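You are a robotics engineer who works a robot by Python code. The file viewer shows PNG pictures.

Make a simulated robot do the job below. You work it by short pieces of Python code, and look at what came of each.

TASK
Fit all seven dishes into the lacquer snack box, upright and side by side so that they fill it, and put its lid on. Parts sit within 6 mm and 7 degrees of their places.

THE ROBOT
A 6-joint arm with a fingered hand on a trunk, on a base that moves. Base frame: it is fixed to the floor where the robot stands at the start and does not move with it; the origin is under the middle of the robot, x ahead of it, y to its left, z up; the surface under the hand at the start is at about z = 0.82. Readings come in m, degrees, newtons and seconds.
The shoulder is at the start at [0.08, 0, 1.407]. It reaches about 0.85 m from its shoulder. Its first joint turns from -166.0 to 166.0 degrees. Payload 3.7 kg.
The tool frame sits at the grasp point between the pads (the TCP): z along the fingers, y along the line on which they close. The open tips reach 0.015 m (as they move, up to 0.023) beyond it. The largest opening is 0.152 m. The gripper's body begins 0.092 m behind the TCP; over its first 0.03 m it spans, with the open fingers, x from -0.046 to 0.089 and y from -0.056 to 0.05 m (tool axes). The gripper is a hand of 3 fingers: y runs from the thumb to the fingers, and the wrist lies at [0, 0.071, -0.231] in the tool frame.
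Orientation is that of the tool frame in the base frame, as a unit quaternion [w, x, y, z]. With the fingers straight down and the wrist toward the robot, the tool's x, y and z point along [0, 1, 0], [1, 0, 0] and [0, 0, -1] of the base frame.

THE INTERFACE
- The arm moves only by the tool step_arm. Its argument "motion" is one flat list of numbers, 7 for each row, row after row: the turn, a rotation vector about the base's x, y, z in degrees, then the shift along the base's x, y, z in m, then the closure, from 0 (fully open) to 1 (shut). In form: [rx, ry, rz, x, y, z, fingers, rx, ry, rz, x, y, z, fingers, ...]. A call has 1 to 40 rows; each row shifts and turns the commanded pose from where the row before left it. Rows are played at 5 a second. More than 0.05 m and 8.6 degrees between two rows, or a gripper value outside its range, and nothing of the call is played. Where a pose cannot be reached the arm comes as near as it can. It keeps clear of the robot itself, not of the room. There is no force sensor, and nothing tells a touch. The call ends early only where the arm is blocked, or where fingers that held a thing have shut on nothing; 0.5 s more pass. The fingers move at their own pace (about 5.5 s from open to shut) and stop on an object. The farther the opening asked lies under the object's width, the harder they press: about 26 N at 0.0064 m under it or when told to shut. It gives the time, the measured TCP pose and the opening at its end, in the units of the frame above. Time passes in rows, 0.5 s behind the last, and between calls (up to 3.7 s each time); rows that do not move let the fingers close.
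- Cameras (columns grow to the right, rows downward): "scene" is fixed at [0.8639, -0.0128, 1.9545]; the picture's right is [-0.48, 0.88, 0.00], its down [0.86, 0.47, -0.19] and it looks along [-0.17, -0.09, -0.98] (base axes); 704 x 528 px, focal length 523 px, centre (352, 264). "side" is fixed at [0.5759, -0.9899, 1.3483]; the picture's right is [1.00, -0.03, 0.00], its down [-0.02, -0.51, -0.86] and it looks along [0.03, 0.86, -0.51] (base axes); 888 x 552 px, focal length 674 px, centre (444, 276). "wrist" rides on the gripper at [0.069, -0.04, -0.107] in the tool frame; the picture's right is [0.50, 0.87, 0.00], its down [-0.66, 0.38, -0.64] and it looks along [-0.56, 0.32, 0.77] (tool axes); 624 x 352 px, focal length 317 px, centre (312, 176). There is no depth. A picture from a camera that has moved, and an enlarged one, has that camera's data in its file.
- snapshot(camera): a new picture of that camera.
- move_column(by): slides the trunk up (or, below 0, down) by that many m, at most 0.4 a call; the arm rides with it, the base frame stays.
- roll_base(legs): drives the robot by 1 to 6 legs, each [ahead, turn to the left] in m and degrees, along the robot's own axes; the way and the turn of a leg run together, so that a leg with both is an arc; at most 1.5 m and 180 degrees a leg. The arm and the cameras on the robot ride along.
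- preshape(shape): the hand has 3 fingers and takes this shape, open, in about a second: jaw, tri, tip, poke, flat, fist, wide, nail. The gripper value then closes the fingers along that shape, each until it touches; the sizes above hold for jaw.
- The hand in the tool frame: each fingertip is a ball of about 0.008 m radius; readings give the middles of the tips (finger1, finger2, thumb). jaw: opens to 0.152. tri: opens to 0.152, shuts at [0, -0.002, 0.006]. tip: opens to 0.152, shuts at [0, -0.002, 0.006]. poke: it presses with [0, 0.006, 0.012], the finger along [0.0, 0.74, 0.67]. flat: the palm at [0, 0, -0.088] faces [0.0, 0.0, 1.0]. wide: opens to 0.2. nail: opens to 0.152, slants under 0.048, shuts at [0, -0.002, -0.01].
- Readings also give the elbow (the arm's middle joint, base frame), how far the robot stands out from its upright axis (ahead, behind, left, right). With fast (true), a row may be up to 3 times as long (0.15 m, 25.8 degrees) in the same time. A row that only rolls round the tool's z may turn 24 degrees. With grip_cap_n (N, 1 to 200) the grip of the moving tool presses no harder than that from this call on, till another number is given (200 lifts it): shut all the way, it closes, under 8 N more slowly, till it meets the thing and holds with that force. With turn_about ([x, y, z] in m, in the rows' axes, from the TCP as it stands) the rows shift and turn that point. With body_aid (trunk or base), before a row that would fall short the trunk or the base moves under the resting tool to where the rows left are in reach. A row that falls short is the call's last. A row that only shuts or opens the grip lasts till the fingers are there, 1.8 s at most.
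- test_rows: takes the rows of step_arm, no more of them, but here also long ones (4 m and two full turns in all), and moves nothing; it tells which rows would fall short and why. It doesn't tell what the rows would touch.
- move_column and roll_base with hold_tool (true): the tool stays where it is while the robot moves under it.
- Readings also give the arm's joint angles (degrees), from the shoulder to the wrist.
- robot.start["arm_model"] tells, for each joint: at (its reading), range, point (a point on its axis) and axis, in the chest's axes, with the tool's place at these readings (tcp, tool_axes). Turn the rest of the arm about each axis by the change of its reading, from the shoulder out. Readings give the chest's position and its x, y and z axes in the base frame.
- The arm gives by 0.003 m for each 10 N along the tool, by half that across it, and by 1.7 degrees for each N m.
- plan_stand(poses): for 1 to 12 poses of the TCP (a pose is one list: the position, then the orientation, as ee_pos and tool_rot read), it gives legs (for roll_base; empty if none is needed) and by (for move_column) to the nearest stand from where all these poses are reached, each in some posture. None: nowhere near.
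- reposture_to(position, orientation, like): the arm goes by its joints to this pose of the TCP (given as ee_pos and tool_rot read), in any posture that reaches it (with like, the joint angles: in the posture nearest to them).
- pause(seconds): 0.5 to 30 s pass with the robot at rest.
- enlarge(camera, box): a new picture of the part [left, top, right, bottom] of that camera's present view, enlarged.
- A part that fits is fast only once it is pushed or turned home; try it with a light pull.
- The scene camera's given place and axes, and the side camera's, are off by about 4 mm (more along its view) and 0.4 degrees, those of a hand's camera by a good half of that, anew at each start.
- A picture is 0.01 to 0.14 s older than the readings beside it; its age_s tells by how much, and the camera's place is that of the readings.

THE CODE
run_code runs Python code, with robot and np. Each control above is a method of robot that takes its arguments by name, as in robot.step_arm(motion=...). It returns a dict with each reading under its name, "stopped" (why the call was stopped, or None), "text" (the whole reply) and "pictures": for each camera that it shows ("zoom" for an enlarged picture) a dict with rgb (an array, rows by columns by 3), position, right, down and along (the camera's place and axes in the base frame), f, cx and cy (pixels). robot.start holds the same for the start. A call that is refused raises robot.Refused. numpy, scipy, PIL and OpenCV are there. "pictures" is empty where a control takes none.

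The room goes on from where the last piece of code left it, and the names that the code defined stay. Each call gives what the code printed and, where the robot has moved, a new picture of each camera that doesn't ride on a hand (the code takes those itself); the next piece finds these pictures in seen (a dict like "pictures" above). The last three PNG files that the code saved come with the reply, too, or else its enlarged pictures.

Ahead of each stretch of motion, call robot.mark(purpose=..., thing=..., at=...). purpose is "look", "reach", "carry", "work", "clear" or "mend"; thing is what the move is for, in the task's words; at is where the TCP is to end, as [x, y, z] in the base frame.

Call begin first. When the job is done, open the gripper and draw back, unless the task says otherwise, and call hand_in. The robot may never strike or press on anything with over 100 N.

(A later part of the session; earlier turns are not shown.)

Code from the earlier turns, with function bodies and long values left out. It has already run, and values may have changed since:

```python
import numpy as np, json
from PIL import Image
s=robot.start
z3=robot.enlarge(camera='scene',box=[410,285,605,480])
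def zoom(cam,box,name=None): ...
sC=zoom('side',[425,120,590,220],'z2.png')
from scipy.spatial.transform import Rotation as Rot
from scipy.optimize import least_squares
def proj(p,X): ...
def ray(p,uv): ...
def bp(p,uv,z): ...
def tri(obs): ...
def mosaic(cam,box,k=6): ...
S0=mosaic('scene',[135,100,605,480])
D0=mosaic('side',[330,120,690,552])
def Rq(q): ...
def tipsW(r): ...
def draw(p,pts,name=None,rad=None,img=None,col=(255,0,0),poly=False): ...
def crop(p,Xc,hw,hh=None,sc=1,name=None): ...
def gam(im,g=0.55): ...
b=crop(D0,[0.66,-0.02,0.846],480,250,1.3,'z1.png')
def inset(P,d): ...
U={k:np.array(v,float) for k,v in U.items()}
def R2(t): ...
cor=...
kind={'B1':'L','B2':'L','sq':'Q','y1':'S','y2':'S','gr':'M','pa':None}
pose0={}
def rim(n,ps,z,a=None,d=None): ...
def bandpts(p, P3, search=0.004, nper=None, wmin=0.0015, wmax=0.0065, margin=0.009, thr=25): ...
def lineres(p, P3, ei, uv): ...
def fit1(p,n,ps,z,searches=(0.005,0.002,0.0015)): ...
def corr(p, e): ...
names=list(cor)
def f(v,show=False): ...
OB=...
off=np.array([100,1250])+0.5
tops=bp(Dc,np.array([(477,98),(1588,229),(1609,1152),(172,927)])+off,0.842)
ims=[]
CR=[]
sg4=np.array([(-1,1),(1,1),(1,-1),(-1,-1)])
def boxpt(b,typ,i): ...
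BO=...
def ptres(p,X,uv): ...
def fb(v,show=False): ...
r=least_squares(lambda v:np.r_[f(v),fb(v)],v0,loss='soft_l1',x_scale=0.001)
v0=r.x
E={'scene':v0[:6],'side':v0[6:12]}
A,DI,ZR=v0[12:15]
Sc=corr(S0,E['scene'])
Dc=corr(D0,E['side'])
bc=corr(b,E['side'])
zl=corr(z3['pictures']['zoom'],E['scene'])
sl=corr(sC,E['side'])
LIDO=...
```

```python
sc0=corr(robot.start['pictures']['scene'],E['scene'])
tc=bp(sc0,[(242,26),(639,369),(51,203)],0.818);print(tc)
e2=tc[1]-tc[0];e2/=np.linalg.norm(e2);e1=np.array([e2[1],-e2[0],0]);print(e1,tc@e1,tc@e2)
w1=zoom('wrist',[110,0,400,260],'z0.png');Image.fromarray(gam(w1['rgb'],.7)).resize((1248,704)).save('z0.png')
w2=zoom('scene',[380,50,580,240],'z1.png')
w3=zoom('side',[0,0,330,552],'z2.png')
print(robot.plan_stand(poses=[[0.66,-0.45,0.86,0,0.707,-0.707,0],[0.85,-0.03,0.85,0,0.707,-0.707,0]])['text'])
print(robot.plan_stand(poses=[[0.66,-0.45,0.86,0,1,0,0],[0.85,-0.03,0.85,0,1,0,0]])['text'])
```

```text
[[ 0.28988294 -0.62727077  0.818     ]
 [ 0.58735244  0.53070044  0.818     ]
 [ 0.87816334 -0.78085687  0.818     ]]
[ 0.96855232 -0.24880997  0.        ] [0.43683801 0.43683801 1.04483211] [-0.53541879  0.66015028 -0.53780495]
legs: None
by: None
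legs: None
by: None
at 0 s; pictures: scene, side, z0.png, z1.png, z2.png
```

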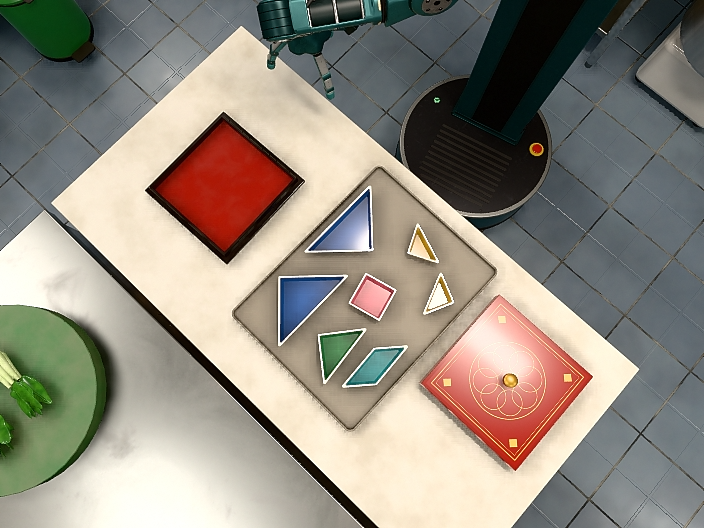

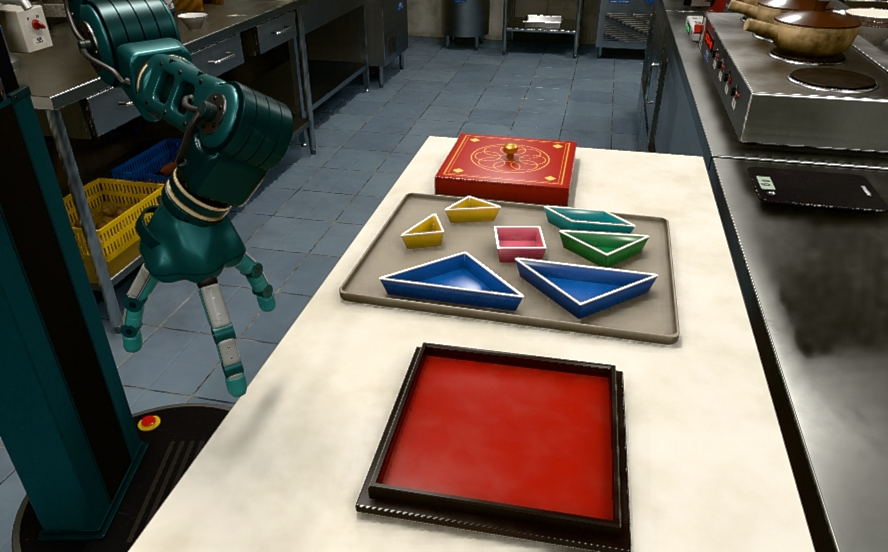

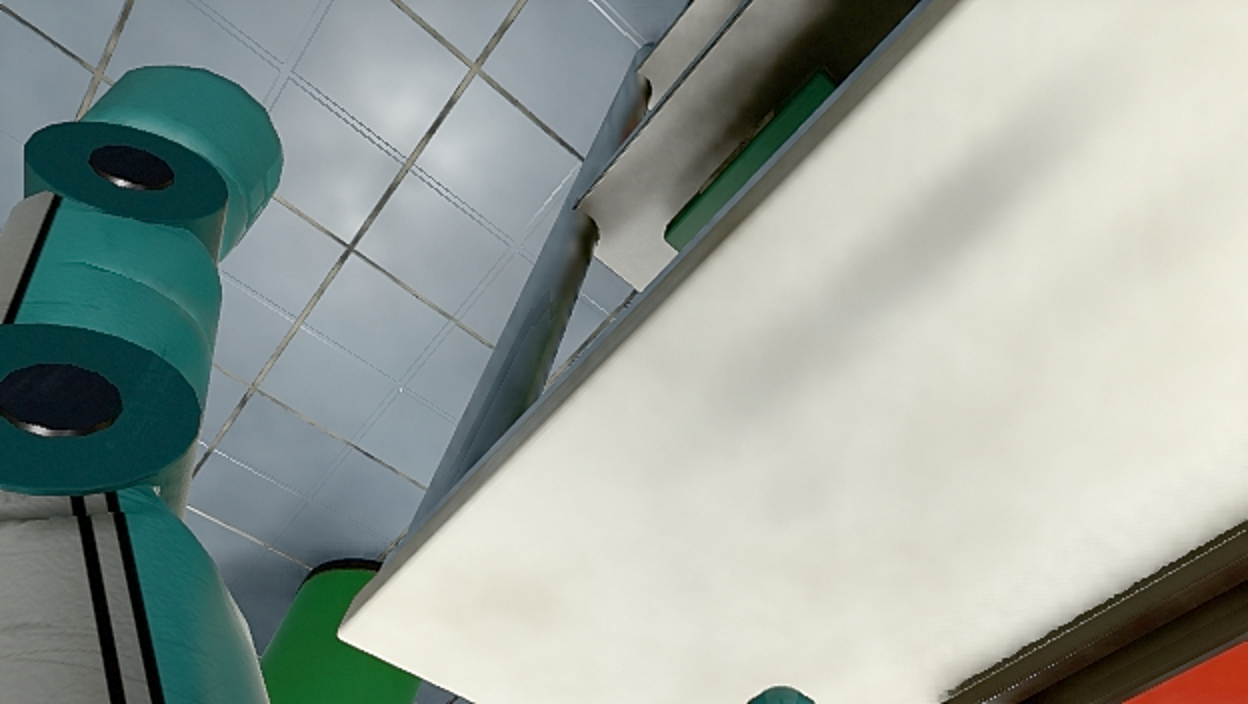

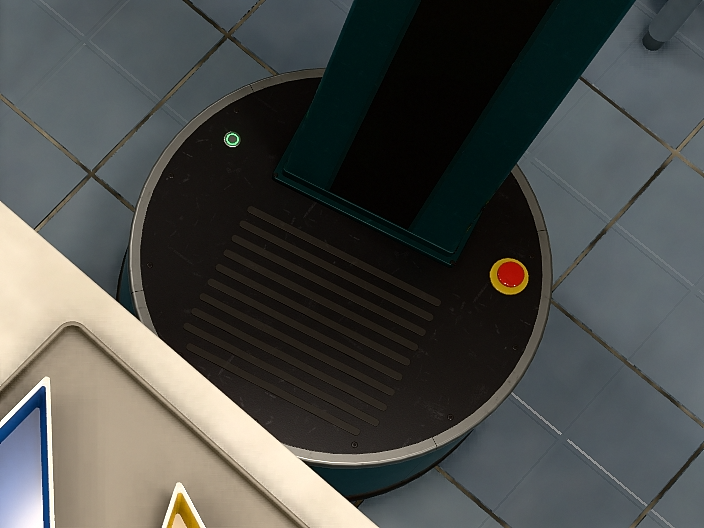

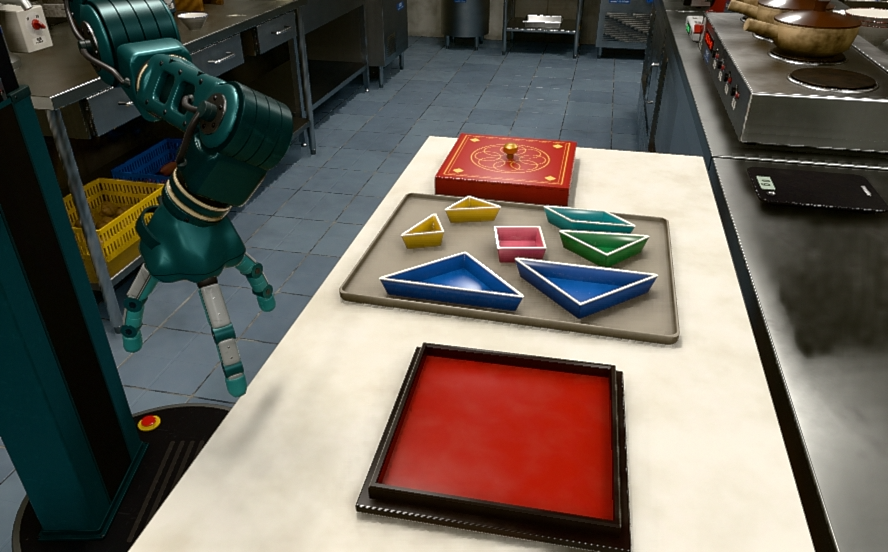

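```python
am=s['arm_model'];JI=[0,1,3,4,5,6]
AT=np.radians(np.array(am['at'])[JI]);RG=np.array(am['range'])[JI];PT=np.array(am['point'])[JI];AX=np.array(am['axis'])[JI];AX/=np.linalg.norm(AX,axis=1)[:,None]
TCP0=np.array(am['tcp']);RT0=np.array([[0,1,0],[1,0,0],[0,0,-1.]])
def rod(a,t):
    K=np.array([[0,-a[2],a[1]],[a[2],0,-a[0]],[-a[1],a[0],0]]);return np.eye(3)+np.sin(t)*K+(1-np.cos(t))*K@K
def Rz(t): c,s_=np.cos(t),np.sin(t);return np.array([[c,-s_,0],[s_,c,0],[0,0,1.]])
def fk(q,base):
    p=TCP0.copy();R=RT0.copy();d=np.radians(q)-AT
    for i in range(5,-1,-1):
        M=rod(AX[i],d[i]);p=PT[i]+M@(p-PT[i]);R=M@R
    B=Rz(base[3]);return B@p+base[:3],B@R
WT=RT0.T@(PT[4]-TCP0);SH=PT[1];L1=np.linalg.norm(PT[2]-SH);L2=np.linalg.norm(PT[4]-PT[2]);A7=RT0.T@AX[5]
sl1=np.arcsin(-(PT[2]-SH)[2]/L1);sl2=np.arcsin(-(PT[4]-PT[2])[2]/L2);az0=np.arctan2(*(PT[4]-SH)[1::-1])
N6=rod(AX[3],-AT[3])@AX[4];M6=np.cross(N6,AX[3])
wrap=lambda a:(a+np.pi)%(2*np.pi)-np.pi
def ik(p,R,base,flip=False):
    B=Rz(base[3]);p=B.T@(p-base[:3]);R=B.T@R
    w=p+R@WT-SH;D=np.linalg.norm(w)
    if D>=L1+L2: return None,D
    sl=np.arcsin(-w[2]/D);a1=np.arccos((L1*L1+D*D-L2*L2)/(2*L1*D));a2=np.arccos((L2*L2+D*D-L1*L1)/(2*L2*D))
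    d1=-(np.arctan2(w[1],w[0])-az0);d2=-(sl+a1-sl1);d4=-(sl-a2-sl2)-d2
    M=rod(AX[0],d1)@rod(AX[1],d2+d4);Rw=M.T@R;a=Rw@A7
    q6=-np.arccos(np.clip(a@AX[3],-1,1));q5=np.arctan2(a@N6,-a@M6)
    if flip:q6=-q6;q5=wrap(q5+np.pi)
    M2=rod(AX[3],q5-AT[3])@rod(AX[4],q6-AT[4]);X=M2.T@Rw@RT0.T
    d7=np.arctan2(np.array([X[2,1]-X[1,2],X[0,2]-X[2,0],X[1,0]-X[0,1]])@AX[5]/2,(np.trace(X)-1)/2)
    return np.degrees([wrap(AT[0]+d1),AT[1]+d2,AT[2]+d4,q5,q6,wrap(AT[5]+d7)]),D
B0=np.array([0,0,1.407,0])
qq=np.array([10,30,50,60,-70,100.]);print(ik(*fk(qq,B0),B0),L1,L2,WT,A7)
def Rdown(yaw): return Rz(yaw)@RT0   # yaw = azimuth of tool y
for h in (1.10,1.2,1.3,1.4):
  for d in (0.45,0.55,0.62):
    print(h,d,end=': ')
    for y in range(0,181,20):
        q,D=ik(np.array([0.08+d,0,0.86]),Rdown(np.radians(y)),np.array([0,0,h,0]))
        print(y,'-' if q is None else tuple(q[3:].round().astype(int).tolist()),end=' ')
    print()
# shelves
for uv in [(648,44),(577,207),(690,0),(748,0),(410,530)]:
    d=ray(w1,np.array(uv)/2)[0];print(uv,[( (w1['position']+d*(z-w1['position'][2])/d[2])@np.c_[e1,e2]).round(3) for z in (0,0.2,0.45,0.75)])
print(robot.test_rows(motion=[0,0,0,0.02,-0.02,0,0]*5)['text'])
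```

```text
(array([ 10.02061025,  30.04223938,  49.93718239, -60.00600688, -70.01371479, 135.1232447 ]), np.float64(0.5771755905803759)) 0.34311614651601574 0.2639838063215242 [ 0.0001  0.0707 -0.2306] [-0.0001     -0.64270883  0.76611053]
1.1 0.45: 0 (0, -172, 0) 20 (54, -166, 42) 40 (66, -156, 45) 60 (67, -146, 39) 80 (64, -137, 26) 100 (56, -130, -25) 120 (46, -124, -115) 140 (33, -120, -139) 160 (17, -118, -157) 180 (0, -118, 180) 
1.1 0.55: 0 - 20 - 40 (30, -131, 0) 60 (43, -130, 3) 80 (48, -124, -10) 100 (46, -116, -93) 120 (39, -110, -136) 140 (28, -105, -150) 160 (15, -102, -163) 180 (0, -101, 180) 
1.1 0.62: 0 - 20 - 40 - 60 - 80 - 100 - 120 (36, -94, -149) 140 (27, -90, -158) 160 (14, -87, -167) 180 (0, -86, 180) 
1.2 0.45: 0 (0, -159, 0) 20 (28, -156, 14) 40 (45, -148, 21) 60 (52, -139, 19) 80 (52, -130, 4) 100 (48, -120, -71) 120 (40, -112, -132) 140 (29, -106, -149) 160 (15, -102, -162) 180 (0, -100, 180) 
1.2 0.55: 0 - 20 - 40 - 60 (36, -119, -11) 80 (42, -114, -33) 100 (42, -107, -115) 120 (37, -99, -145) 140 (27, -92, -156) 160 (14, -88, -166) 180 (0, -87, 180) 
1.2 0.62: 0 - 20 - 40 - 60 - 80 - 100 - 120 (36, -82, -158) 140 (27, -78, -163) 160 (15, -74, -170) 180 (0, -72, 180) 
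1.3 0.45: 0 (0, -141, 0) 20 (17, -140, 2) 40 (31, -135, 3) 60 (40, -127, -1) 80 (44, -118, -23) 100 (42, -108, -109) 120 (37, -98, -145) 140 (28, -89, -157) 160 (15, -83, -167) 180 (0, -81, 180) 
1.3 0.55: 0 - 20 - 40 - 60 - 80 (38, -96, -72) 100 (40, -93, -134) 120 (36, -85, -155) 140 (28, -77, -164) 160 (15, -71, -171) 180 (0, -69, 180) 
1.3 0.62: 0 - 20 - 40 - 60 - 80 - 100 - 120 - 140 (33, -57, -175) 160 (17, -55, -176) 180 (0, -53, -180) 
1.4 0.45: 0 (0, -111, 0) 20 (12, -113, -7) 40 (24, -113, -12) 60 (33, -109, -21) 80 (38, -102, -56) 100 (40, -92, -132) 120 (37, -82, -157) 140 (29, -71, -166) 160 (17, -64, -173) 180 (0, -61, 180) 
1.4 0.55: 0 - 20 - 40 - 60 - 80 - 100 - 120 (42, -63, -171) 140 (33, -57, -175) 160 (19, -50, -178) 180 (0, -48, -180) 
1.4 0.62: 0 - 20 - 40 - 60 - 80 - 100 - 120 - 140 - 160 - 180 - 
(648, 44) [array([ 0.445, -0.522]), array([ 0.432, -0.469]), array([ 0.416, -0.402]), array([ 0.396, -0.321])]
(577, 207) [array([ 0.499, -0.729]), array([ 0.475, -0.635]), array([ 0.446, -0.518]), array([ 0.411, -0.377])]
(690, 0) [array([ 0.45 , -0.457]), array([ 0.436, -0.416]), array([ 0.419, -0.365]), array([ 0.398, -0.304])]
(748, 0) [array([ 0.494, -0.414]), array([ 0.472, -0.381]), array([ 0.443, -0.341]), array([ 0.41 , -0.292])]
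(410, 530) [array([ 0.628, -1.376]), array([ 0.58 , -1.156]), array([ 0.519, -0.881]), array([ 0.446, -0.552])]
would fall short: row 2, 3, 4, 5 (row 2: the arm is stretched; short by 0.03 m and 0.0 degrees; no clear posture reaches the last pose from here; it does with the base 0.45 m ahead and 0.0 to the left; with body_aid the robot looks for a place from which the rows are in reach)
fingertips at the last pose, as now bent (base frame): [[0.486, -0.432, 0.917], [0.486, -0.578, 0.917], [0.36, -0.505, 0.917]]
at 0 s; pictures: scene, side
```

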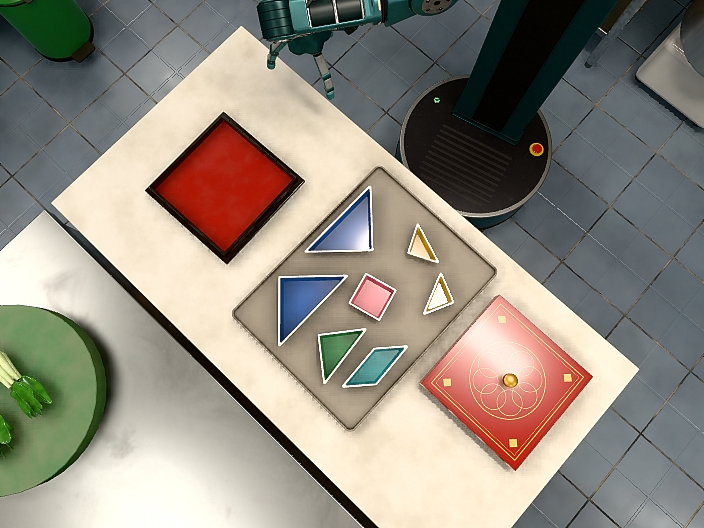

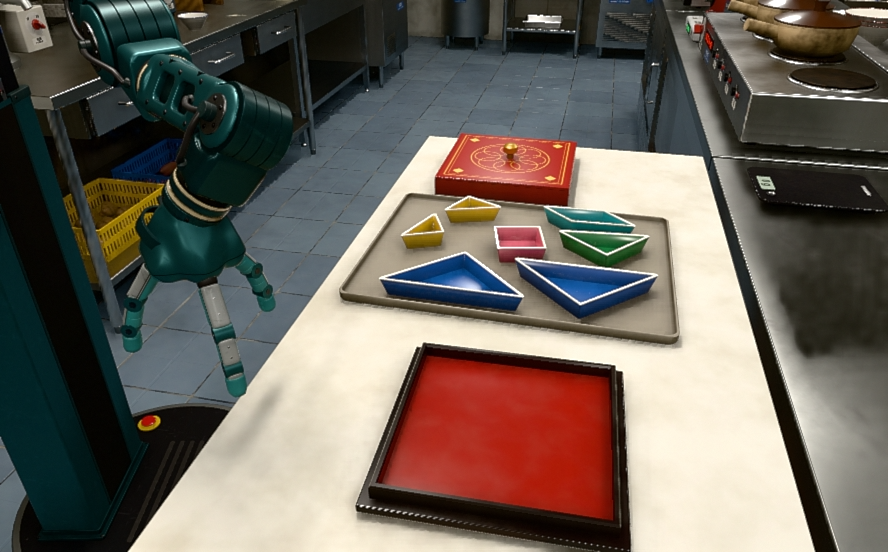

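```python
def ik(p,R,base,flip=False):
    B=Rz(base[3]);p=B.T@(p-base[:3]);R=B.T@R
    w=p+R@WT-SH;D=np.linalg.norm(w)
    if D>=L1+L2: return None,D
    sl=np.arcsin(-w[2]/D);a1=np.arccos((L1*L1+D*D-L2*L2)/(2*L1*D));a2=np.arccos((L2*L2+D*D-L1*L1)/(2*L2*D))
    d1=-(np.arctan2(w[1],w[0])-az0);d2=-(sl+a1-sl1);d4=-(sl-a2-sl2)-d2
    M=rod(AX[0],d1)@rod(AX[1],d2+d4);Rw=M.T@R;a=Rw@A7
    q6=-np.arccos(np.clip(a@AX[3],-1,1));q5=np.arctan2(-a@N6,-a@M6)
    if flip:q6=-q6;q5=wrap(q5+np.pi)
    M2=rod(AX[3],q5-AT[3])@rod(AX[4],q6-AT[4]);X=M2.T@Rw@RT0.T
    d7=np.arctan2(np.array([X[2,1]-X[1,2],X[0,2]-X[2,0],X[1,0]-X[0,1]])@AX[5]/2,(np.trace(X)-1)/2)
    return np.degrees([wrap(AT[0]+d1),AT[1]+d2,AT[2]+d4,q5,q6,wrap(AT[5]+d7)]),D
print(ik(*fk(qq,B0),B0))
for h in (1.10,1.2,1.3,1.4):
  for d in (0.45,0.55,0.62):
    print(h,d,end=': ')
    for y in range(0,181,20):
        q,D=ik(np.array([0.08+d,0,0.86]),Rdown(np.radians(y)),np.array([0,0,h,0]))
        if q is not None and q[4]>-116: print(y,tuple(q[3:].round().astype(int).tolist()),end=' ')
    print()
p0=TCP0+[0,0,1.407]
print(robot.test_rows(motion=[0,0,0,0.002,-0.002,0,0]*25)['text'])
print([(i+1,round(ik(p0+np.array([.002,-.002,0])*(i+1),RT0,B0)[1],4)) for i in range(25)])
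```

```text
(array([ 10.02061025,  30.04223938,  49.93718239,  60.00600688, -70.01371479,  99.97043761]), np.float64(0.5771755905803759))
1.1 0.45: 
1.1 0.55: 120 (-39, -110, -134) 140 (-28, -105, -150) 160 (-15, -102, -165) 180 (0, -101, 180) 
1.1 0.62: 120 (-36, -94, -123) 140 (-27, -90, -143) 160 (-14, -87, -162) 180 (0, -86, 180) 
1.2 0.45: 120 (-40, -112, -135) 140 (-29, -106, -150) 160 (-15, -102, -165) 180 (0, -100, 180) 
1.2 0.55: 80 (-42, -114, -89) 100 (-42, -107, -108) 120 (-37, -99, -126) 140 (-27, -92, -144) 160 (-14, -88, -162) 180 (0, -87, 180) 
1.2 0.62: 120 (-36, -82, -114) 140 (-27, -78, -137) 160 (-15, -74, -158) 180 (0, -72, 180) 
1.3 0.45: 100 (-42, -108, -107) 120 (-37, -98, -123) 140 (-28, -89, -141) 160 (-15, -83, -160) 180 (0, -81, 180) 
1.3 0.55: 80 (-38, -96, -73) 100 (-40, -93, -96) 120 (-36, -85, -116) 140 (-28, -77, -136) 160 (-15, -71, -157) 180 (0, -69, 180) 
1.3 0.62: 140 (-33, -57, -124) 160 (-17, -55, -152) 180 (0, -53, 180) 
1.4 0.45: 0 (0, -111, 0) 20 (-12, -113, -18) 40 (-24, -113, -38) 60 (-33, -109, -57) 80 (-38, -102, -76) 100 (-40, -92, -93) 120 (-37, -82, -111) 140 (-29, -71, -131) 160 (-17, -64, -154) 180 (0, -61, 180) 
1.4 0.55: 120 (-42, -63, -97) 140 (-33, -57, -123) 160 (-19, -50, -150) 180 (0, -48, 180) 
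1.4 0.62: 
would fall short: row 12, 14, 17, 19, 20, 22, 25 (row 12: the arm is stretched; short by 0.005 m and 0.0 degrees; the last pose is in reach with the trunk moved by -0.15 m; with body_aid the robot looks for a place from which the rows are in reach)
fingertips at the last pose, as now bent (base frame): [[0.436, -0.382, 0.917], [0.436, -0.528, 0.917], [0.31, -0.455, 0.917]]
[(1, np.float64(0.5856)), (2, np.float64(0.5881)), (3, np.float64(0.5907)), (4, np.float64(0.5932)), (5, np.float64(0.5958)), (6, np.float64(0.5983)), (7, np.float64(0.6009)), (8, np.float64(0.6034)), (9, np.float64(0.606)), (10, np.float64(0.6086)), (11, np.float64(0.6111)), (12, np.float64(0.6137)), (13, np.float64(0.6163)), (14, np.float64(0.6188)), (15, np.float64(0.6214)), (16, np.float64(0.624)), (17, np.float64(0.6265)), (18, np.float64(0.6291)), (19, np.float64(0.6317)), (20, np.float64(0.6343)), (21, np.float64(0.6369)), (22, np.float64(0.6395)), (23, np.float64(0.642)), (24, np.float64(0.6446)), (25, np.float64(0.6472))]
at 0 s; pictures: scene, side
```

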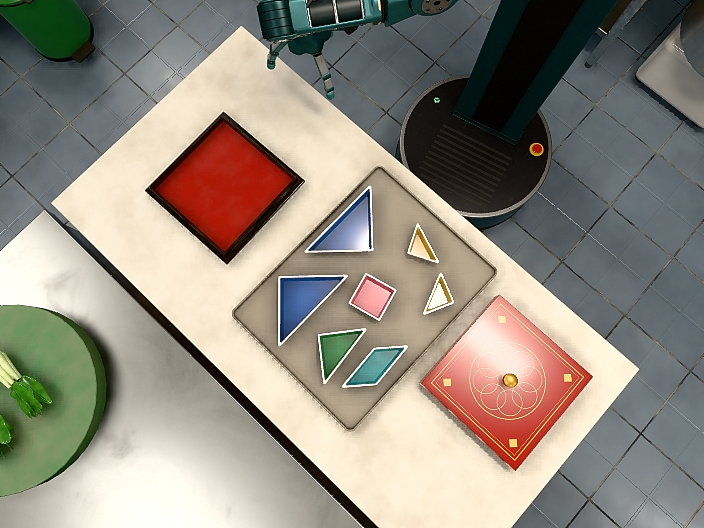

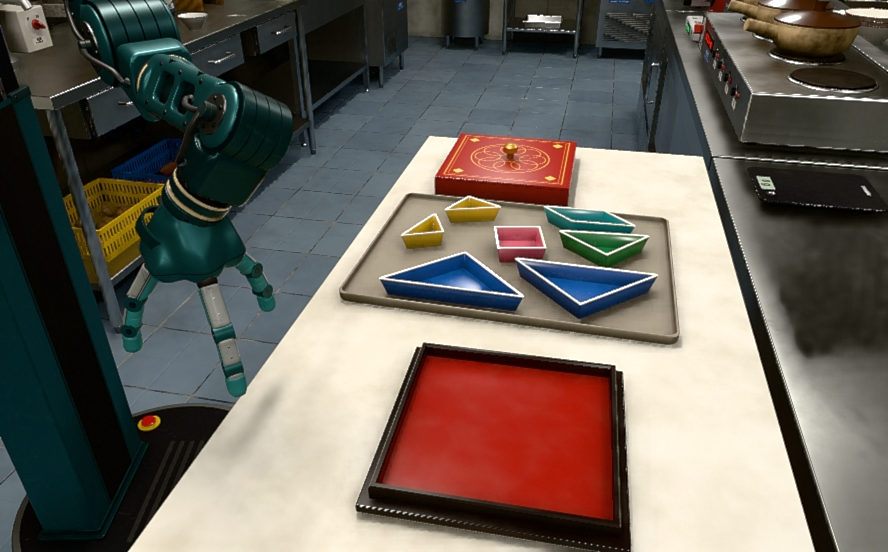

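```python
PS={n:v0[15+3*i:18+3*i].copy() for i,n in enumerate(names)};BX=v0[36:48].copy()
SL={'La':('L',0,-.5,0),'Lb':('L',.5,0,90),'M':('M',-.25,.25,45),'P':('P-',-.5,-.25,270),'P2':('P-',-.25,0,90),'Sa':('S',.25,.5,180),'Sb':('S',-.25,0,270),
'Q0':('Q',.125,.125,45),'Q1':('Q',.125,.375,135),'Q2':('Q',-.125,.375,225),'Q3':('Q',-.125,.125,315)}
def slot(sn,k=0):
    _,x,y,t=SL[sn];th=BX[2]+k*np.pi/2
    return np.r_[BX[:2]+R2(th)@np.array([x,y])*A,th+np.radians(t)]
def grasp(n,ps,ei,j,zr,lean=8,t=0.5,depth=0.005):
    # j*60 deg: 0 = thumb inside, 3 = thumb outside
    P=rim(n,ps,zr);a,b=P[ei],P[(ei+1)%len(P)];e=(b-a)/np.linalg.norm(b-a);no=np.array([e[1],-e[0],0])
    R=rod(e,np.radians(lean))@Rdown(np.arctan2(no[1],no[0])+j*np.pi/3)
    return a+t*(b-a)+R[:,2]*(depth-0.006),R
def okq(q,D,m=3,Dm=0.600): return q is not None and D<Dm and np.all(q>RG[:,0]+m) and np.all(q<RG[:,1]-m) and q[5]<0
HS=np.arange(1.10,1.481,0.02)
def hr(p,R,bxy,hd):
    o=[]
    for h in HS:
        B=np.array([*bxy,h,hd])
        if okq(*ik(p,R,B)) and okq(*ik(p+[0,0,0.045],R,B)): o.append(round(h,2))
    return o
def options(bxy,hd,k,pairs=None):
    out={}
    for n in names:
        for ei in range(len(U[kind[n]])):
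            for j in range(6):
                h1=hr(*grasp(n,PS[n],ei,j,0.848),bxy,hd)
                if not h1: continue
                for sn in SL:
                    if SL[sn][0]!=kind[n]: continue
                    h2=hr(*grasp(n,slot(sn,k),ei,j,0.859),bxy,hd)
                    if h2: out.setdefault(n,[]).append(f"{sn} e{ei} j{j} [{h1[0]}-{h1[-1]}]>[{h2[0]}-{h2[-1]}]")
    return out
print(grasp('sq',PS['sq'],0,0,0.848))
for b2,hd in [(-0.05,-20),(-0.12,-20)]:
  bxy=(0.152*e1+b2*e2)[:2]
  for k in range(4):
    o=options(bxy,np.radians(hd),k);print('==',b2,hd,k)
    for n in names: print('  ',n,'; '.join(o.get(n,[])))
```

```text
(array([ 0.72515222, -0.00410413,  0.84899027]), array([[-0.99971243,  0.02374682, -0.0033374 ],
       [ 0.0239802 ,  0.9899833 , -0.13913308],
       [ 0.        , -0.1391731 , -0.99026807]]))
== -0.05 -20 0
   B1 La e0 j3 [1.4-1.48]>[1.1-1.18]; La e2 j0 [1.26-1.48]>[1.22-1.48]; La e2 j5 [1.48-1.48]>[1.16-1.42]
   B2 Lb e1 j5 [1.1-1.46]>[1.12-1.26]
   sq Q1 e0 j1 [1.1-1.42]>[1.1-1.32]; Q1 e1 j0 [1.32-1.48]>[1.1-1.48]; Q1 e1 j5 [1.22-1.48]>[1.28-1.42]; Q1 e2 j3 [1.3-1.38]>[1.34-1.34]; Q2 e2 j3 [1.3-1.38]>[1.1-1.36]; Q1 e2 j4 [1.14-1.46]>[1.16-1.46]; Q1 e3 j2 [1.14-1.28]>[1.12-1.12]
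   y1 Sa e0 j0 [1.24-1.48]>[1.1-1.26]; Sb e0 j5 [1.48-1.48]>[1.12-1.48]; Sb e1 j3 [1.4-1.48]>[1.1-1.4]; Sa e1 j4 [1.26-1.48]>[1.12-1.4]
   y2 Sb e0 j4 [1.2-1.48]>[1.3-1.42]; Sb e1 j2 [1.14-1.42]>[1.2-1.28]; Sb e2 j1 [1.42-1.48]>[1.12-1.4]
   gr 
   pa P e3 j5 [1.1-1.34]>[1.28-1.48]
== -0.05 -20 1
   B1 
   B2 Lb e0 j1 [1.1-1.28]>[1.22-1.46]; Lb e1 j4 [1.22-1.4]>[1.2-1.48]; La e1 j5 [1.1-1.46]>[1.12-1.26]
   sq Q0 e0 j1 [1.1-1.42]>[1.12-1.4]; Q0 e1 j0 [1.32-1.48]>[1.16-1.48]; Q0 e1 j5 [1.22-1.48]>[1.28-1.48]; Q0 e2 j3 [1.3-1.38]>[1.36-1.4]; Q1 e2 j3 [1.3-1.38]>[1.1-1.4]; Q0 e2 j4 [1.14-1.46]>[1.18-1.48]; Q0 e3 j2 [1.14-1.28]>[1.2-1.28]
   y1 Sa e0 j5 [1.48-1.48]>[1.2-1.48]; Sa e1 j3 [1.4-1.48]>[1.2-1.48]
   y2 Sb e0 j3 [1.38-1.42]>[1.1-1.28]; Sa e0 j4 [1.2-1.48]>[1.38-1.48]; Sb e1 j1 [1.3-1.3]>[1.1-1.28]; Sa e1 j2 [1.14-1.42]>[1.32-1.42]; Sb e2 j0 [1.22-1.46]>[1.12-1.46]; Sa e2 j1 [1.42-1.48]>[1.24-1.48]
   gr M e1 j4 [1.1-1.2]>[1.28-1.46]; M e1 j5 [1.1-1.36]>[1.14-1.48]
   pa P e3 j4 [1.12-1.12]>[1.1-1.38]
== -0.05 -20 2
   B1 Lb e0 j4 [1.24-1.48]>[1.34-1.48]; Lb e1 j2 [1.18-1.48]>[1.22-1.32]
   B2 La e0 j1 [1.1-1.28]>[1.22-1.46]; La e1 j4 [1.22-1.4]>[1.2-1.48]
   sq Q3 e0 j1 [1.1-1.42]>[1.1-1.26]; Q3 e1 j0 [1.32-1.48]>[1.12-1.46]; Q3 e1 j5 [1.22-1.48]>[1.16-1.38]; Q0 e2 j3 [1.3-1.38]>[1.1-1.22]; Q3 e2 j3 [1.3-1.38]>[1.22-1.22]; Q3 e2 j4 [1.14-1.46]>[1.1-1.38]
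   y1 
   y2 Sa e0 j3 [1.38-1.42]>[1.1-1.34]; Sa e1 j1 [1.3-1.3]>[1.1-1.34]; Sa e2 j0 [1.22-1.46]>[1.34-1.48]
   gr 
   pa P2 e3 j5 [1.1-1.34]>[1.1-1.16]
== -0.05 -20 3
   B1 Lb e0 j3 [1.4-1.48]>[1.1-1.18]; La e0 j4 [1.24-1.48]>[1.34-1.48]; La e1 j2 [1.18-1.48]>[1.22-1.32]; Lb e2 j0 [1.26-1.48]>[1.22-1.48]; Lb e2 j5 [1.48-1.48]>[1.16-1.42]
   B2 
   sq Q2 e1 j0 [1.32-1.48]>[1.1-1.42]; Q2 e1 j5 [1.22-1.48]>[1.14-1.32]; Q2 e2 j4 [1.14-1.46]>[1.1-1.34]
   y1 Sb e0 j0 [1.24-1.48]>[1.14-1.38]; Sb e1 j3 [1.4-1.48]>[1.34-1.34]; Sb e1 j4 [1.26-1.48]>[1.16-1.46]; Sb e2 j2 [1.32-1.48]>[1.12-1.12]
   y2 
   gr 
   pa P2 e3 j4 [1.12-1.12]>[1.24-1.48]
== -0.12 -20 0
   B1 La e0 j3 [1.42-1.48]>[1.1-1.3]; La e1 j1 [1.34-1.36]>[1.1-1.22]; La e2 j0 [1.3-1.48]>[1.12-1.48]
   B2 Lb e1 j5 [1.1-1.44]>[1.2-1.28]
   sq Q1 e0 j1 [1.1-1.34]>[1.14-1.32]; Q1 e1 j0 [1.14-1.48]>[1.12-1.48]; Q1 e1 j5 [1.2-1.42]>[1.32-1.42]; Q1 e2 j3 [1.28-1.32]>[1.38-1.38]; Q2 e2 j3 [1.28-1.32]>[1.1-1.38]; Q1 e2 j4 [1.1-1.42]>[1.2-1.48]; Q0 e3 j3 [1.1-1.32]>[1.38-1.38]; Q1 e3 j3 [1.1-1.32]>[1.1-1.38]
   y1 Sa e0 j0 [1.24-1.48]>[1.16-1.26]; Sb e0 j5 [1.46-1.46]>[1.16-1.48]; Sb e1 j3 [1.42-1.48]>[1.14-1.44]; Sa e1 j4 [1.24-1.48]>[1.16-1.4]; Sa e2 j3 [1.2-1.48]>[1.1-1.28]
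   y2 Sb e0 j4 [1.16-1.44]>[1.36-1.46]; Sb e1 j2 [1.1-1.34]>[1.28-1.34]; Sb e2 j1 [1.28-1.48]>[1.18-1.42]
   gr 
   pa P e3 j5 [1.1-1.24]>[1.32-1.48]
== -0.12 -20 1
   B1 
   B2 Lb e0 j1 [1.1-1.18]>[1.12-1.46]; Lb e1 j4 [1.24-1.36]>[1.24-1.48]; La e1 j5 [1.1-1.44]>[1.2-1.28]
   sq Q0 e0 j1 [1.1-1.34]>[1.2-1.42]; Q0 e1 j0 [1.14-1.48]>[1.16-1.48]; Q0 e1 j5 [1.2-1.42]>[1.32-1.48]; Q0 e2 j3 [1.28-1.32]>[1.4-1.44]; Q1 e2 j3 [1.28-1.32]>[1.14-1.44]; Q0 e2 j4 [1.1-1.42]>[1.22-1.48]; Q0 e3 j3 [1.1-1.32]>[1.14-1.44]; Q3 e3 j3 [1.1-1.32]>[1.4-1.44]
   y1 Sa e0 j5 [1.46-1.46]>[1.22-1.48]; Sa e1 j3 [1.42-1.48]>[1.24-1.48]
   y2 Sb e0 j3 [1.34-1.34]>[1.16-1.34]; Sa e0 j4 [1.16-1.44]>[1.42-1.48]; Sa e1 j2 [1.1-1.34]>[1.36-1.44]; Sb e2 j0 [1.18-1.4]>[1.1-1.48]; Sa e2 j1 [1.28-1.48]>[1.28-1.48]
   gr M e1 j5 [1.1-1.3]>[1.18-1.48]
   pa 
== -0.12 -20 2
   B1 Lb e0 j4 [1.24-1.48]>[1.38-1.48]; Lb e1 j2 [1.18-1.46]>[1.28-1.38]; Lb e2 j1 [1.36-1.48]>[1.24-1.46]
   B2 La e0 j1 [1.1-1.18]>[1.12-1.46]; La e1 j4 [1.24-1.36]>[1.24-1.48]
   sq Q3 e0 j1 [1.1-1.34]>[1.1-1.3]; Q3 e1 j0 [1.14-1.48]>[1.1-1.48]; Q3 e1 j5 [1.2-1.42]>[1.24-1.42]; Q0 e2 j3 [1.28-1.32]>[1.1-1.32]; Q3 e2 j3 [1.28-1.32]>[1.3-1.3]; Q3 e2 j4 [1.1-1.42]>[1.12-1.44]; Q2 e3 j3 [1.1-1.32]>[1.3-1.3]; Q3 e3 j3 [1.1-1.32]>[1.1-1.32]
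   y1 
   y2 Sa e0 j3 [1.34-1.34]>[1.18-1.4]; Sa e2 j0 [1.18-1.4]>[1.2-1.48]
   gr 
   pa P2 e3 j5 [1.1-1.24]>[1.12-1.16]
== -0.12 -20 3
   B1 Lb e0 j3 [1.42-1.48]>[1.1-1.3]; La e0 j4 [1.24-1.48]>[1.38-1.48]; Lb e1 j1 [1.34-1.36]>[1.1-1.22]; La e1 j2 [1.18-1.46]>[1.28-1.38]; Lb e2 j0 [1.3-1.48]>[1.12-1.48]; La e2 j1 [1.36-1.48]>[1.24-1.46]
   B2 
   sq Q2 e1 j0 [1.14-1.48]>[1.1-1.44]; Q2 e1 j5 [1.2-1.42]>[1.22-1.34]; Q3 e2 j3 [1.28-1.32]>[1.1-1.2]; Q2 e2 j4 [1.1-1.42]>[1.1-1.38]; Q2 e3 j3 [1.1-1.32]>[1.1-1.2]
   y1 Sb e0 j0 [1.24-1.48]>[1.22-1.38]; Sb e1 j3 [1.42-1.48]>[1.38-1.38]; Sb e1 j4 [1.24-1.48]>[1.2-1.48]; Sb e2 j2 [1.32-1.44]>[1.22-1.22]; Sb e2 j3 [1.2-1.48]>[1.1-1.38]
   y2 
   gr 
   pa
at 0 s; pictures: none, as the robot has not moved
```

```python
n6t=RT0.T@AX[4];m6t=np.cross(A7,n6t);sg6=np.sign(np.cross(AX[3],AX[5])@AX[4])
def ikv(p,R,sh):
    # p (N,3), R (N,3,3), sh (...,1,3) shoulder in world -> D,q2,q6,q7,elbow z
    w=p+R@WT-sh;D=np.linalg.norm(w,axis=-1);Dc_=np.minimum(D,L1+L2-1e-6)
    sl=np.arcsin(-w[...,2]/D);a1=np.arccos((L1*L1+Dc_**2-L2*L2)/(2*L1*Dc_));a2=np.arccos((L2*L2+Dc_**2-L1*L1)/(2*L2*Dc_))
    az=np.arctan2(w[...,1],w[...,0]);s2=sl-a2
    fv=np.stack([np.cos(az)*np.cos(s2),np.sin(az)*np.cos(s2),-np.sin(s2)],-1);a=R@A7
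    q6=-np.degrees(np.arccos((fv*a).sum(-1)));n=sg6*np.cross(fv,a)
    q7=np.degrees(wrap(AT[5]-np.arctan2((n*(R@m6t)).sum(-1),(n*(R@n6t)).sum(-1))))
    return D,q6,q7,sh[...,2]-L1*np.sin(sl+a1)
pp,RR=fk(qq,B0);print(ikv(pp[None],RR[None],(B0[:3]+SH)[None]))
def grasp(n,ps,ei,j,zr,lean=8,t=0.5,depth=0.005,phi=0):
    P=rim(n,ps,zr);a,b=P[ei],P[(ei+1)%len(P)];e=(b-a)/np.linalg.norm(b-a);no=np.array([e[1],-e[0],0])
    R=rod(e,np.radians(lean))@rod(no,np.radians(phi))@Rdown(np.arctan2(no[1],no[0])+j*np.pi/3)
    return a+t*(b-a)+R[:,2]*(depth-0.006),R
def tcom(n,ei):
    P=rim(n,np.zeros(3),0);a,b=P[ei],P[(ei+1)%len(P)];return float(np.clip((P.mean(0)-a)@(b-a)/((b-a)@(b-a)),0.36,0.64))
PH=[0,-5,5,-10,10,-15,15]
def cands(k,lean=8):
    C=[];G1=[];G2=[]
    for n in names:
        for ei in range(len(U[kind[n]])):
            t=tcom(n,ei)
            for j in range(6):
                for ph in PH:
                    g1=grasp(n,PS[n],ei,j,0.848,lean,t,phi=ph)
                    for sn in SL:
                        if SL[sn][0]==kind[n]: C.append((n,sn,ei,j,ph));G1.append(g1);G2.append(grasp(n,slot(sn,k),ei,j,0.859,lean,t,phi=ph))
    return C,[np.array([g[i] for g in G]) for G in (G1,G2) for i in (0,1)]
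CD={k:cands(k) for k in range(4)}
def feas(p,R,sxy,br):
    sh=np.c_[np.tile(sxy,(len(HS),1)),HS][:,None,:];ok=True
    for dz in (0,0.04):
        D,q6,q7,ez=ikv(p+[0,0,dz],R,sh);ok=ok&(D<0.600)&(q6>-113)&(np.abs(q7)<169)&(q7*br>-30)
    return ok
def report(sxy,k,br,js=range(6),phmax=15):
    C,(p1,R1,p2,R2_)=CD[k];f1=feas(p1,R1,sxy,br);f2=feas(p2,R2_,sxy,br);out={n:{} for n in names}
    for i in np.where(f1.any(0)&f2.any(0))[0]:
        n,sn,ei,j,ph=C[i]
        if j not in js or abs(ph)>phmax: continue
        both=f1[:,i]&f2[:,i];key=(sn,ei,j);sc=abs(ph)+(0 if both.sum()>1 else 20)
        rg=lambda m:f"{HS[m][0]*100-100:.0f}-{HS[m][-1]*100-100:.0f}"
        if key not in out[n] or sc<out[n][key][0]: out[n][key]=(sc,f"{sn} e{ei} j{j} p{ph} "+(rg(both) if both.sum()>1 else rg(f1[:,i])+'>'+rg(f2[:,i])))
    for n in names: print('  ',n,'; '.join(v[1] for v in sorted(out[n].values())[:8]))
for s2 in (-0.02,-0.10):
    for k in range(3):
        for br in (-1,1):
            print('==',s2,'k',k,'br',br);report((0.232*e1+s2*e2)[:2],k,br)
```

```text
40-42; Sb e2 j3 p-5 36-38; Sa e0 j2 p10 42-44>10-28; Sb e0 j2 p15 42-46>36-36; Sb e2 j4 p-15 42-48>30-34
   gr 
   pa P e3 j1 p0 10-28; P e0 j0 p5 10-14; P e2 j3 p-10 10-20
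== -0.02 k 1 br -1
   B1 La e2 j4 p-5 48-48>10-18; Lb e0 j1 p5 46-46>22-44; Lb e0 j4 p-15 22-48>36-36; Lb e1 j2 p15 18-48>38-38
   B2 La e1 j5 p0 10-28; Lb e0 j1 p0 22-30; Lb e1 j4 p0 12-38; Lb e2 j3 p0 10-14; Lb e0 j0 p-10 10-20; La e2 j3 p15 10-20; Lb e1 j3 p10 30-30>28-42; Lb e1 j2 p15 32-32>38-38
   sq Q0 e0 j1 p0 10-40; Q0 e1 j0 p0 44-48; Q0 e1 j5 p0 18-46; Q0 e2 j3 p0 26-38; Q0 e2 j4 p0 10-46; Q0 e3 j2 p0 10-24; Q1 e0 j0 p0 26-32; Q1 e1 j4 p0 38-42
   y1 Sa e0 j5 p0 42-48; Sa e1 j3 p0 34-48; Sa e2 j1 p5 44-46; Sa e0 j4 p-15 46-48; Sa e1 j2 p0 48-48>22-40; Sb e1 j1 p5 48-48>10-20
   y2 Sa e0 j4 p0 30-48; Sa e1 j2 p0 22-40; Sa e2 j1 p0 44-46; Sb e2 j0 p0 16-44; Sa e2 j0 p-5 36-40; Sb e1 j1 p-5 26-30; Sa e0 j3 p10 44-46; Sb e2 j5 p-10 38-40
   gr M e1 j4 p0 18-24; M e1 j5 p0 10-36; M e0 j1 p-5 10-18; M e2 j3 p15 10-18
   pa P e3 j4 p0 10-24
== -0.02 k 1 br 1
   B1 Lb e2 j4 p-5 48-48>10-26; Lb e0 j2 p15 48-48>10-36
   B2 La e1 j1 p0 20-32; Lb e0 j2 p0 10-36; Lb e1 j0 p0 10-40; Lb e2 j4 p0 10-24; Lb e0 j3 p-5 26-28; Lb e1 j1 p10 34-36; La e2 j5 p15 10-14; Lb e1 j2 p15 32-32>38-38
   sq Q0 e0 j2 p0 10-44; Q0 e0 j3 p0 20-38; Q0 e1 j1 p0 12-48; Q0 e1 j2 p0 34-44; Q0 e2 j0 p0 22-38; Q0 e2 j5 p0 12-46; Q0 e3 j4 p0 10-32; Q1 e0 j2 p0 30-44
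   y1 Sa e0 j1 p-5 28-46; Sa e0 j2 p5 42-46; Sa e1 j5 p-5 30-32; Sa e2 j4 p-5 38-40; Sa e0 j3 p0 46-48>44-44
   y2 Sa e0 j0 p0 20-46; Sa e1 j4 p0 26-38; Sa e2 j3 p0 38-44; Sb e1 j3 p0 10-18; Sb e2 j2 p0 20-30; Sa e0 j1 p5 40-42; Sb e0 j5 p5 18-22; Sa e0 j2 p10 42-44
   gr M e0 j2 p0 10-22; M e1 j0 p0 10-34; M e0 j3 p-10 12-14; M e1 j1 p10 24-26; M e2 j4 p15 24-26
   pa P e3 j0 p5 10-22; P e2 j3 p-15 12-18
== -0.02 k 2 br -1
   B1 Lb e0 j4 p0 24-48; Lb e1 j2 p0 14-26; Lb e0 j3 p5 40-42; Lb e2 j0 p-5 28-32; La e0 j1 p5 46-46>22-44; Lb e0 j2 p5 46-48>40-40; La e0 j4 p-15 22-48>36-36; La e1 j2 p15 18-48>38-38
   B2 La e0 j1 p0 22-30; La e1 j4 p0 12-38; La e2 j3 p0 10-14; La e0 j0 p-10 10-20; La e1 j3 p10 30-30>28-42; Lb e1 j3 p10 30-30>10-36; La e1 j2 p15 32-32>38-38; Lb e1 j2 p15 32-32>10-32
   sq Q0 e0 j0 p0 26-32; Q3 e0 j1 p0 10-24; Q3 e1 j5 p0 16-36; Q3 e2 j4 p0 10-36; Q3 e1 j0 p5 36-44; Q0 e1 j4 p10 38-40; Q3 e2 j3 p10 24-28; Q2 e2 j4 p-15 26-28
   y1 Sa e1 j1 p5 48-48>10-30
   y2 Sa e1 j1 p0 28-34; Sa e2 j0 p0 38-46; Sa e2 j5 p-5 38-42; Sa e0 j3 p10 32-36; Sa e2 j4 p-10 44-46>28-30; Sb e2 j4 p-10 44-46>10-22; Sa e0 j2 p15 42-46>16-22
   gr 
   pa P2 e3 j5 p0 10-18; P2 e0 j4 p5 10-14
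== -0.02 k 2 br 1
   B1 Lb e0 j0 p0 34-48; Lb e2 j2 p0 26-46; Lb e0 j1 p10 46-48; Lb e2 j3 p-10 42-46; Lb e1 j4 p0 34-42>10-32; La e2 j4 p-5 48-48>10-26; Lb e2 j4 p-10 48-48>34-34; La e0 j2 p15 48-48>10-36
   B2 La e0 j2 p0 10-36; La e1 j0 p0 10-40; La e2 j4 p0 10-24; La e0 j3 p-5 26-28; La e1 j1 p10 34-36; Lb e0 j2 p5 10-32>40-40; La e1 j2 p15 32-32>38-38
   sq Q0 e0 j2 p0 20-30; Q3 e0 j2 p0 10-32; Q3 e1 j1 p0 12-42; Q3 e2 j5 p0 10-36; Q2 e1 j2 p-5 34-36; Q3 e0 j3 p-5 20-22; Q3 e2 j0 p5 20-26; Q2 e2 j1 p15 38-40
   y1 Sb e0 j3 p0 46-48>10-20; Sb e2 j5 p0 44-46>12-36; Sb e1 j1 p5 48-48>10-40; Sa e0 j4 p-10 48-48>24-26
   y2 Sa e1 j3 p0 10-24; Sa e2 j2 p0 24-30; Sa e0 j5 p5 18-22; Sa e1 j4 p-15 26-44>24-24
   gr 
   pa P2 e3 j1 p0 10-28; P2 e0 j0 p5 10-14
== -0.1 k 0 br -1
   B1 La e2 j0 p0 22-48; La e0 j3 p10 34-36; La e1 j1 p-10 30-32; La e2 j5 p-10 42-46; La e2 j4 p-5 48-48>34-34; Lb e2 j4 p-5 48-48>10-30; La e0 j2 p15 44-48>18-20
   B2 Lb e1 j5 p0 10-30; Lb e2 j3 p5 12-16
   sq Q0 e3 j3 p0 32-34; Q1 e0 j1 p0 10-32; Q1 e1 j0 p0 14-48; Q1 e1 j5 p0 24-42; Q1 e2 j3 p0 32-34; Q1 e2 j4 p0 12-44; Q1 e3 j2 p0 10-18; Q1 e3 j3 p0 10-34
   y1 Sa e0 j0 p0 20-26; Sa e1 j4 p0 20-40; Sa e2 j3 p0 28-30; Sb e0 j5 p0 42-48; Sb e1 j3 p0 36-42; Sa e1 j3 p15 32-34; Sb e1 j2 p0 46-46>18-30; Sb e0 j4 p-5 48-48>28-44
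   y2 Sb e0 j4 p0 28-44; Sb e1 j2 p0 18-30; Sb e2 j1 p0 28-40; Sb e2 j0 p-15 30-36
   gr M e1 j5 p-5 10-30>42-44
   pa P e3 j5 p0 24-30; P e0 j4 p10 10-18>26-48
== -0.1 k 0 br 1
   B1 La e0 j5 p0 20-24; La e1 j3 p0 14-24; La e2 j2 p0 26-40; La e1 j4 p-15 28-46>18-18
   B2 Lb e1 j1 p0 16-32; Lb e0 j3 p-15 10-16; Lb e2 j5 p10 10-12>32-42; Lb e1 j2 p15 30-30>10-26
   sq Q1 e0 j3 p0 10-34; Q1 e1 j1 p0 10-48; Q1 e1 j2 p0 28-42; Q1 e2 j0 p0 12-36; Q1 e3 j4 p0 10-30; Q2 e0 j2 p0 24-42; Q2 e2 j5 p0 10-14; Q2 e1 j1 p5 34-38
   y1 Sa e0 j2 p0 22-40; Sa e1 j0 p0 28-38; Sa e2 j4 p0 20-30; Sb e1 j5 p0 22-24; Sb e0 j2 p5 38-40; Sb e2 j4 p-10 32-36; Sa e0 j3 p0 42-48>14-24; Sa e1 j1 p5 46-48>24-28
   y2 Sb e0 j0 p0 10-42; Sb e1 j4 p0 16-28; Sb e2 j3 p0 30-38; Sb e0 j1 p5 34-36; Sb e0 j2 p15 38-40; Sb e2 j4 p-15 38-40; Sa e2 j4 p-10 38-38>10-24; Sa e0 j2 p15 38-40>10-26
   gr 
   pa P e3 j1 p0 12-16; P e0 j0 p15 10-20
== -0.1 k 1 br -1
   B1 Lb e0 j4 p-15 38-40; Lb e1 j2 p15 40-42; La e2 j4 p-5 48-48>10-30; Lb e0 j1 p5 46-48>10-44
   B2 La e1 j5 p0 10-30; Lb e0 j1 p0 10-22; Lb e1 j4 p0 14-36; La e2 j3 p5 12-16; Lb e2 j3 p5 10-18; Lb e0 j0 p-15 10-14
   sq Q0 e0 j1 p0 10-38; Q0 e1 j0 p0 14-48; Q0 e1 j5 p0 24-44; Q0 e2 j4 p0 14-44; Q0 e3 j2 p0 18-20; Q0 e3 j3 p0 10-34; Q1 e2 j3 p0 24-34; Q0 e2 j3 p5 34-38
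   y1 Sa e0 j5 p0 42-48; Sa e1 j3 p0 36-48; Sa e0 j4 p-10 46-48; Sa e1 j2 p15 44-48; Sb e1 j1 p0 46-46>10-32; Sa e2 j2 p-10 26-44>46-48
   y2 Sa e0 j4 p0 34-46; Sa e1 j2 p0 30-38; Sa e2 j1 p0 28-48; Sb e0 j3 p0 30-32; Sb e2 j0 p0 12-42; Sb e1 j1 p-5 20-22; Sb e2 j5 p-5 34-36; Sa e2 j0 p-10 40-42
   gr M e1 j5 p0 10-32; M e0 j1 p-15 10-14; M e1 j4 p10 10-12>22-48
   pa 
== -0.1 k 1 br 1
   B1 Lb e0 j2 p5 46-48>10-44; Lb e2 j4 p-5 48-48>10-34; Lb e0 j5 p-15 22-48>40-40
   B2 La e1 j1 p0 16-32; Lb e0 j2 p0 10-32; Lb e1 j0 p0 10-42; Lb e0 j3 p-10 26-28; Lb e1 j1 p10 34-38; Lb e2 j4 p10 28-30; Lb e2 j5 p10 10-12; La e0 j3 p-15 10-16
   sq Q0 e0 j3 p0 16-34; Q0 e1 j1 p0 12-48; Q0 e1 j2 p0 30-42; Q0 e2 j0 p0 16-36; Q0 e2 j5 p0 28-44; Q0 e3 j4 p0 10-30; Q1 e0 j2 p0 30-42; Q1 e1 j1 p5 38-40
   y1 Sa e0 j2 p0 44-48; Sa e0 j3 p0 46-48; Sa e1 j5 p0 32-40; Sa e2 j4 p-5 40-44
   y2 Sa e0 j0 p0 16-42; Sa e1 j4 p0 16-28; Sa e2 j3 p0 30-38; Sb e0 j5 p0 30-32; Sb e1 j3 p0 10-32; Sb e2 j2 p0 22-38; Sa e0 j1 p5 34-36; Sa e2 j4 p-15 38-40
   gr M e1 j0 p0 10-30; M e0 j2 p-5 10-12; M e1 j1 p5 10-12>26-48
   pa P e3 j0 p0 10-32; P e3 j1 p15 10-26>28-32
== -0.1 k 2 br -1
   B1 Lb e0 j4 p0 32-48; Lb e1 j2 p0 18-34; Lb e2 j1 p0 38-44; Lb e0 j3 p5 44-46; Lb e2 j0 p-10 34-36; La e0 j4 p-15 38-40; La e1 j2 p15 40-42; La e0 j1 p5 46-48>10-44
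   B2 La e0 j1 p0 10-22; La e1 j4 p0 14-36; La e2 j3 p5 10-18; La e0 j0 p-15 10-14
   sq Q0 e2 j3 p0 24-28; Q2 e3 j3 p0 22-28; Q3 e0 j1 p0 10-30; Q3 e1 j0 p0 14-48; Q3 e1 j5 p0 14-40; Q3 e2 j3 p0 24-28; Q3 e2 j4 p0 10-42; Q3 e3 j3 p0 10-28
   y1 Sb e2 j3 p5 22-28; Sa e1 j1 p0 46-46>10-40; Sb e1 j4 p-15 24-48>30-30
   y2 Sa e0 j3 p0 30-36; Sa e2 j0 p0 16-42; Sa e1 j1 p-5 20-22; Sa e2 j5 p-5 34-36; Sa e2 j4 p-15 38-40; Sb e2 j4 p-10 38-38>10-32; Sa e0 j2 p15 38-40>28-34; Sb e0 j2 p15 38-40>10-18
   gr 
   pa P2 e3 j5 p0 10-20; P2 e0 j4 p10 10-18
== -0.1 k 2 br 1
   B1 Lb e0 j0 p0 28-48; Lb e1 j4 p0 28-42; Lb e2 j3 p0 40-44; Lb e0 j1 p5 44-48; Lb e0 j2 p10 46-48; La e0 j2 p5 46-48>10-44; La e2 j4 p-5 48-48>10-34; Lb e2 j4 p-5 48-48>36-36
   B2 La e0 j2 p0 10-32; La e1 j0 p0 10-42; La e0 j3 p-10 26-28; La e1 j1 p10 34-38; La e2 j4 p10 28-30; La e2 j5 p10 10-12; Lb e0 j2 p0 10-32>44-44; Lb e0 j3 p-5 10-22>44-44
   sq Q0 e0 j2 p0 24-38; Q3 e0 j3 p0 10-28; Q3 e1 j1 p0 10-48; Q3 e1 j2 p0 28-38; Q3 e2 j0 p0 12-34; Q3 e2 j5 p0 18-44; Q3 e3 j4 p0 10-22; Q0 e1 j1 p15 30-34
   y1 Sb e2 j5 p0 38-40; Sa e1 j2 p0 46-46>10-44; Sb e0 j3 p0 42-48>10-30; Sb e1 j1 p0 46-46>10-44; Sb e1 j2 p0 46-46>16-34; Sb e0 j4 p-15 46-48>10-18
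   y2 Sa e0 j5 p0 30-34; Sa e1 j3 p0 12-36; Sa e2 j2 p0 28-40; Sa e1 j4 p-15 32-34; Sa e0 j0 p15 10-48>28-28
   gr M e0 j2 p-5 10-12
   pa P2 e3 j1 p0 10-16; P2 e0 j0 p15 10-20
at 0 s; pictures: none, as the robot has not moved
```

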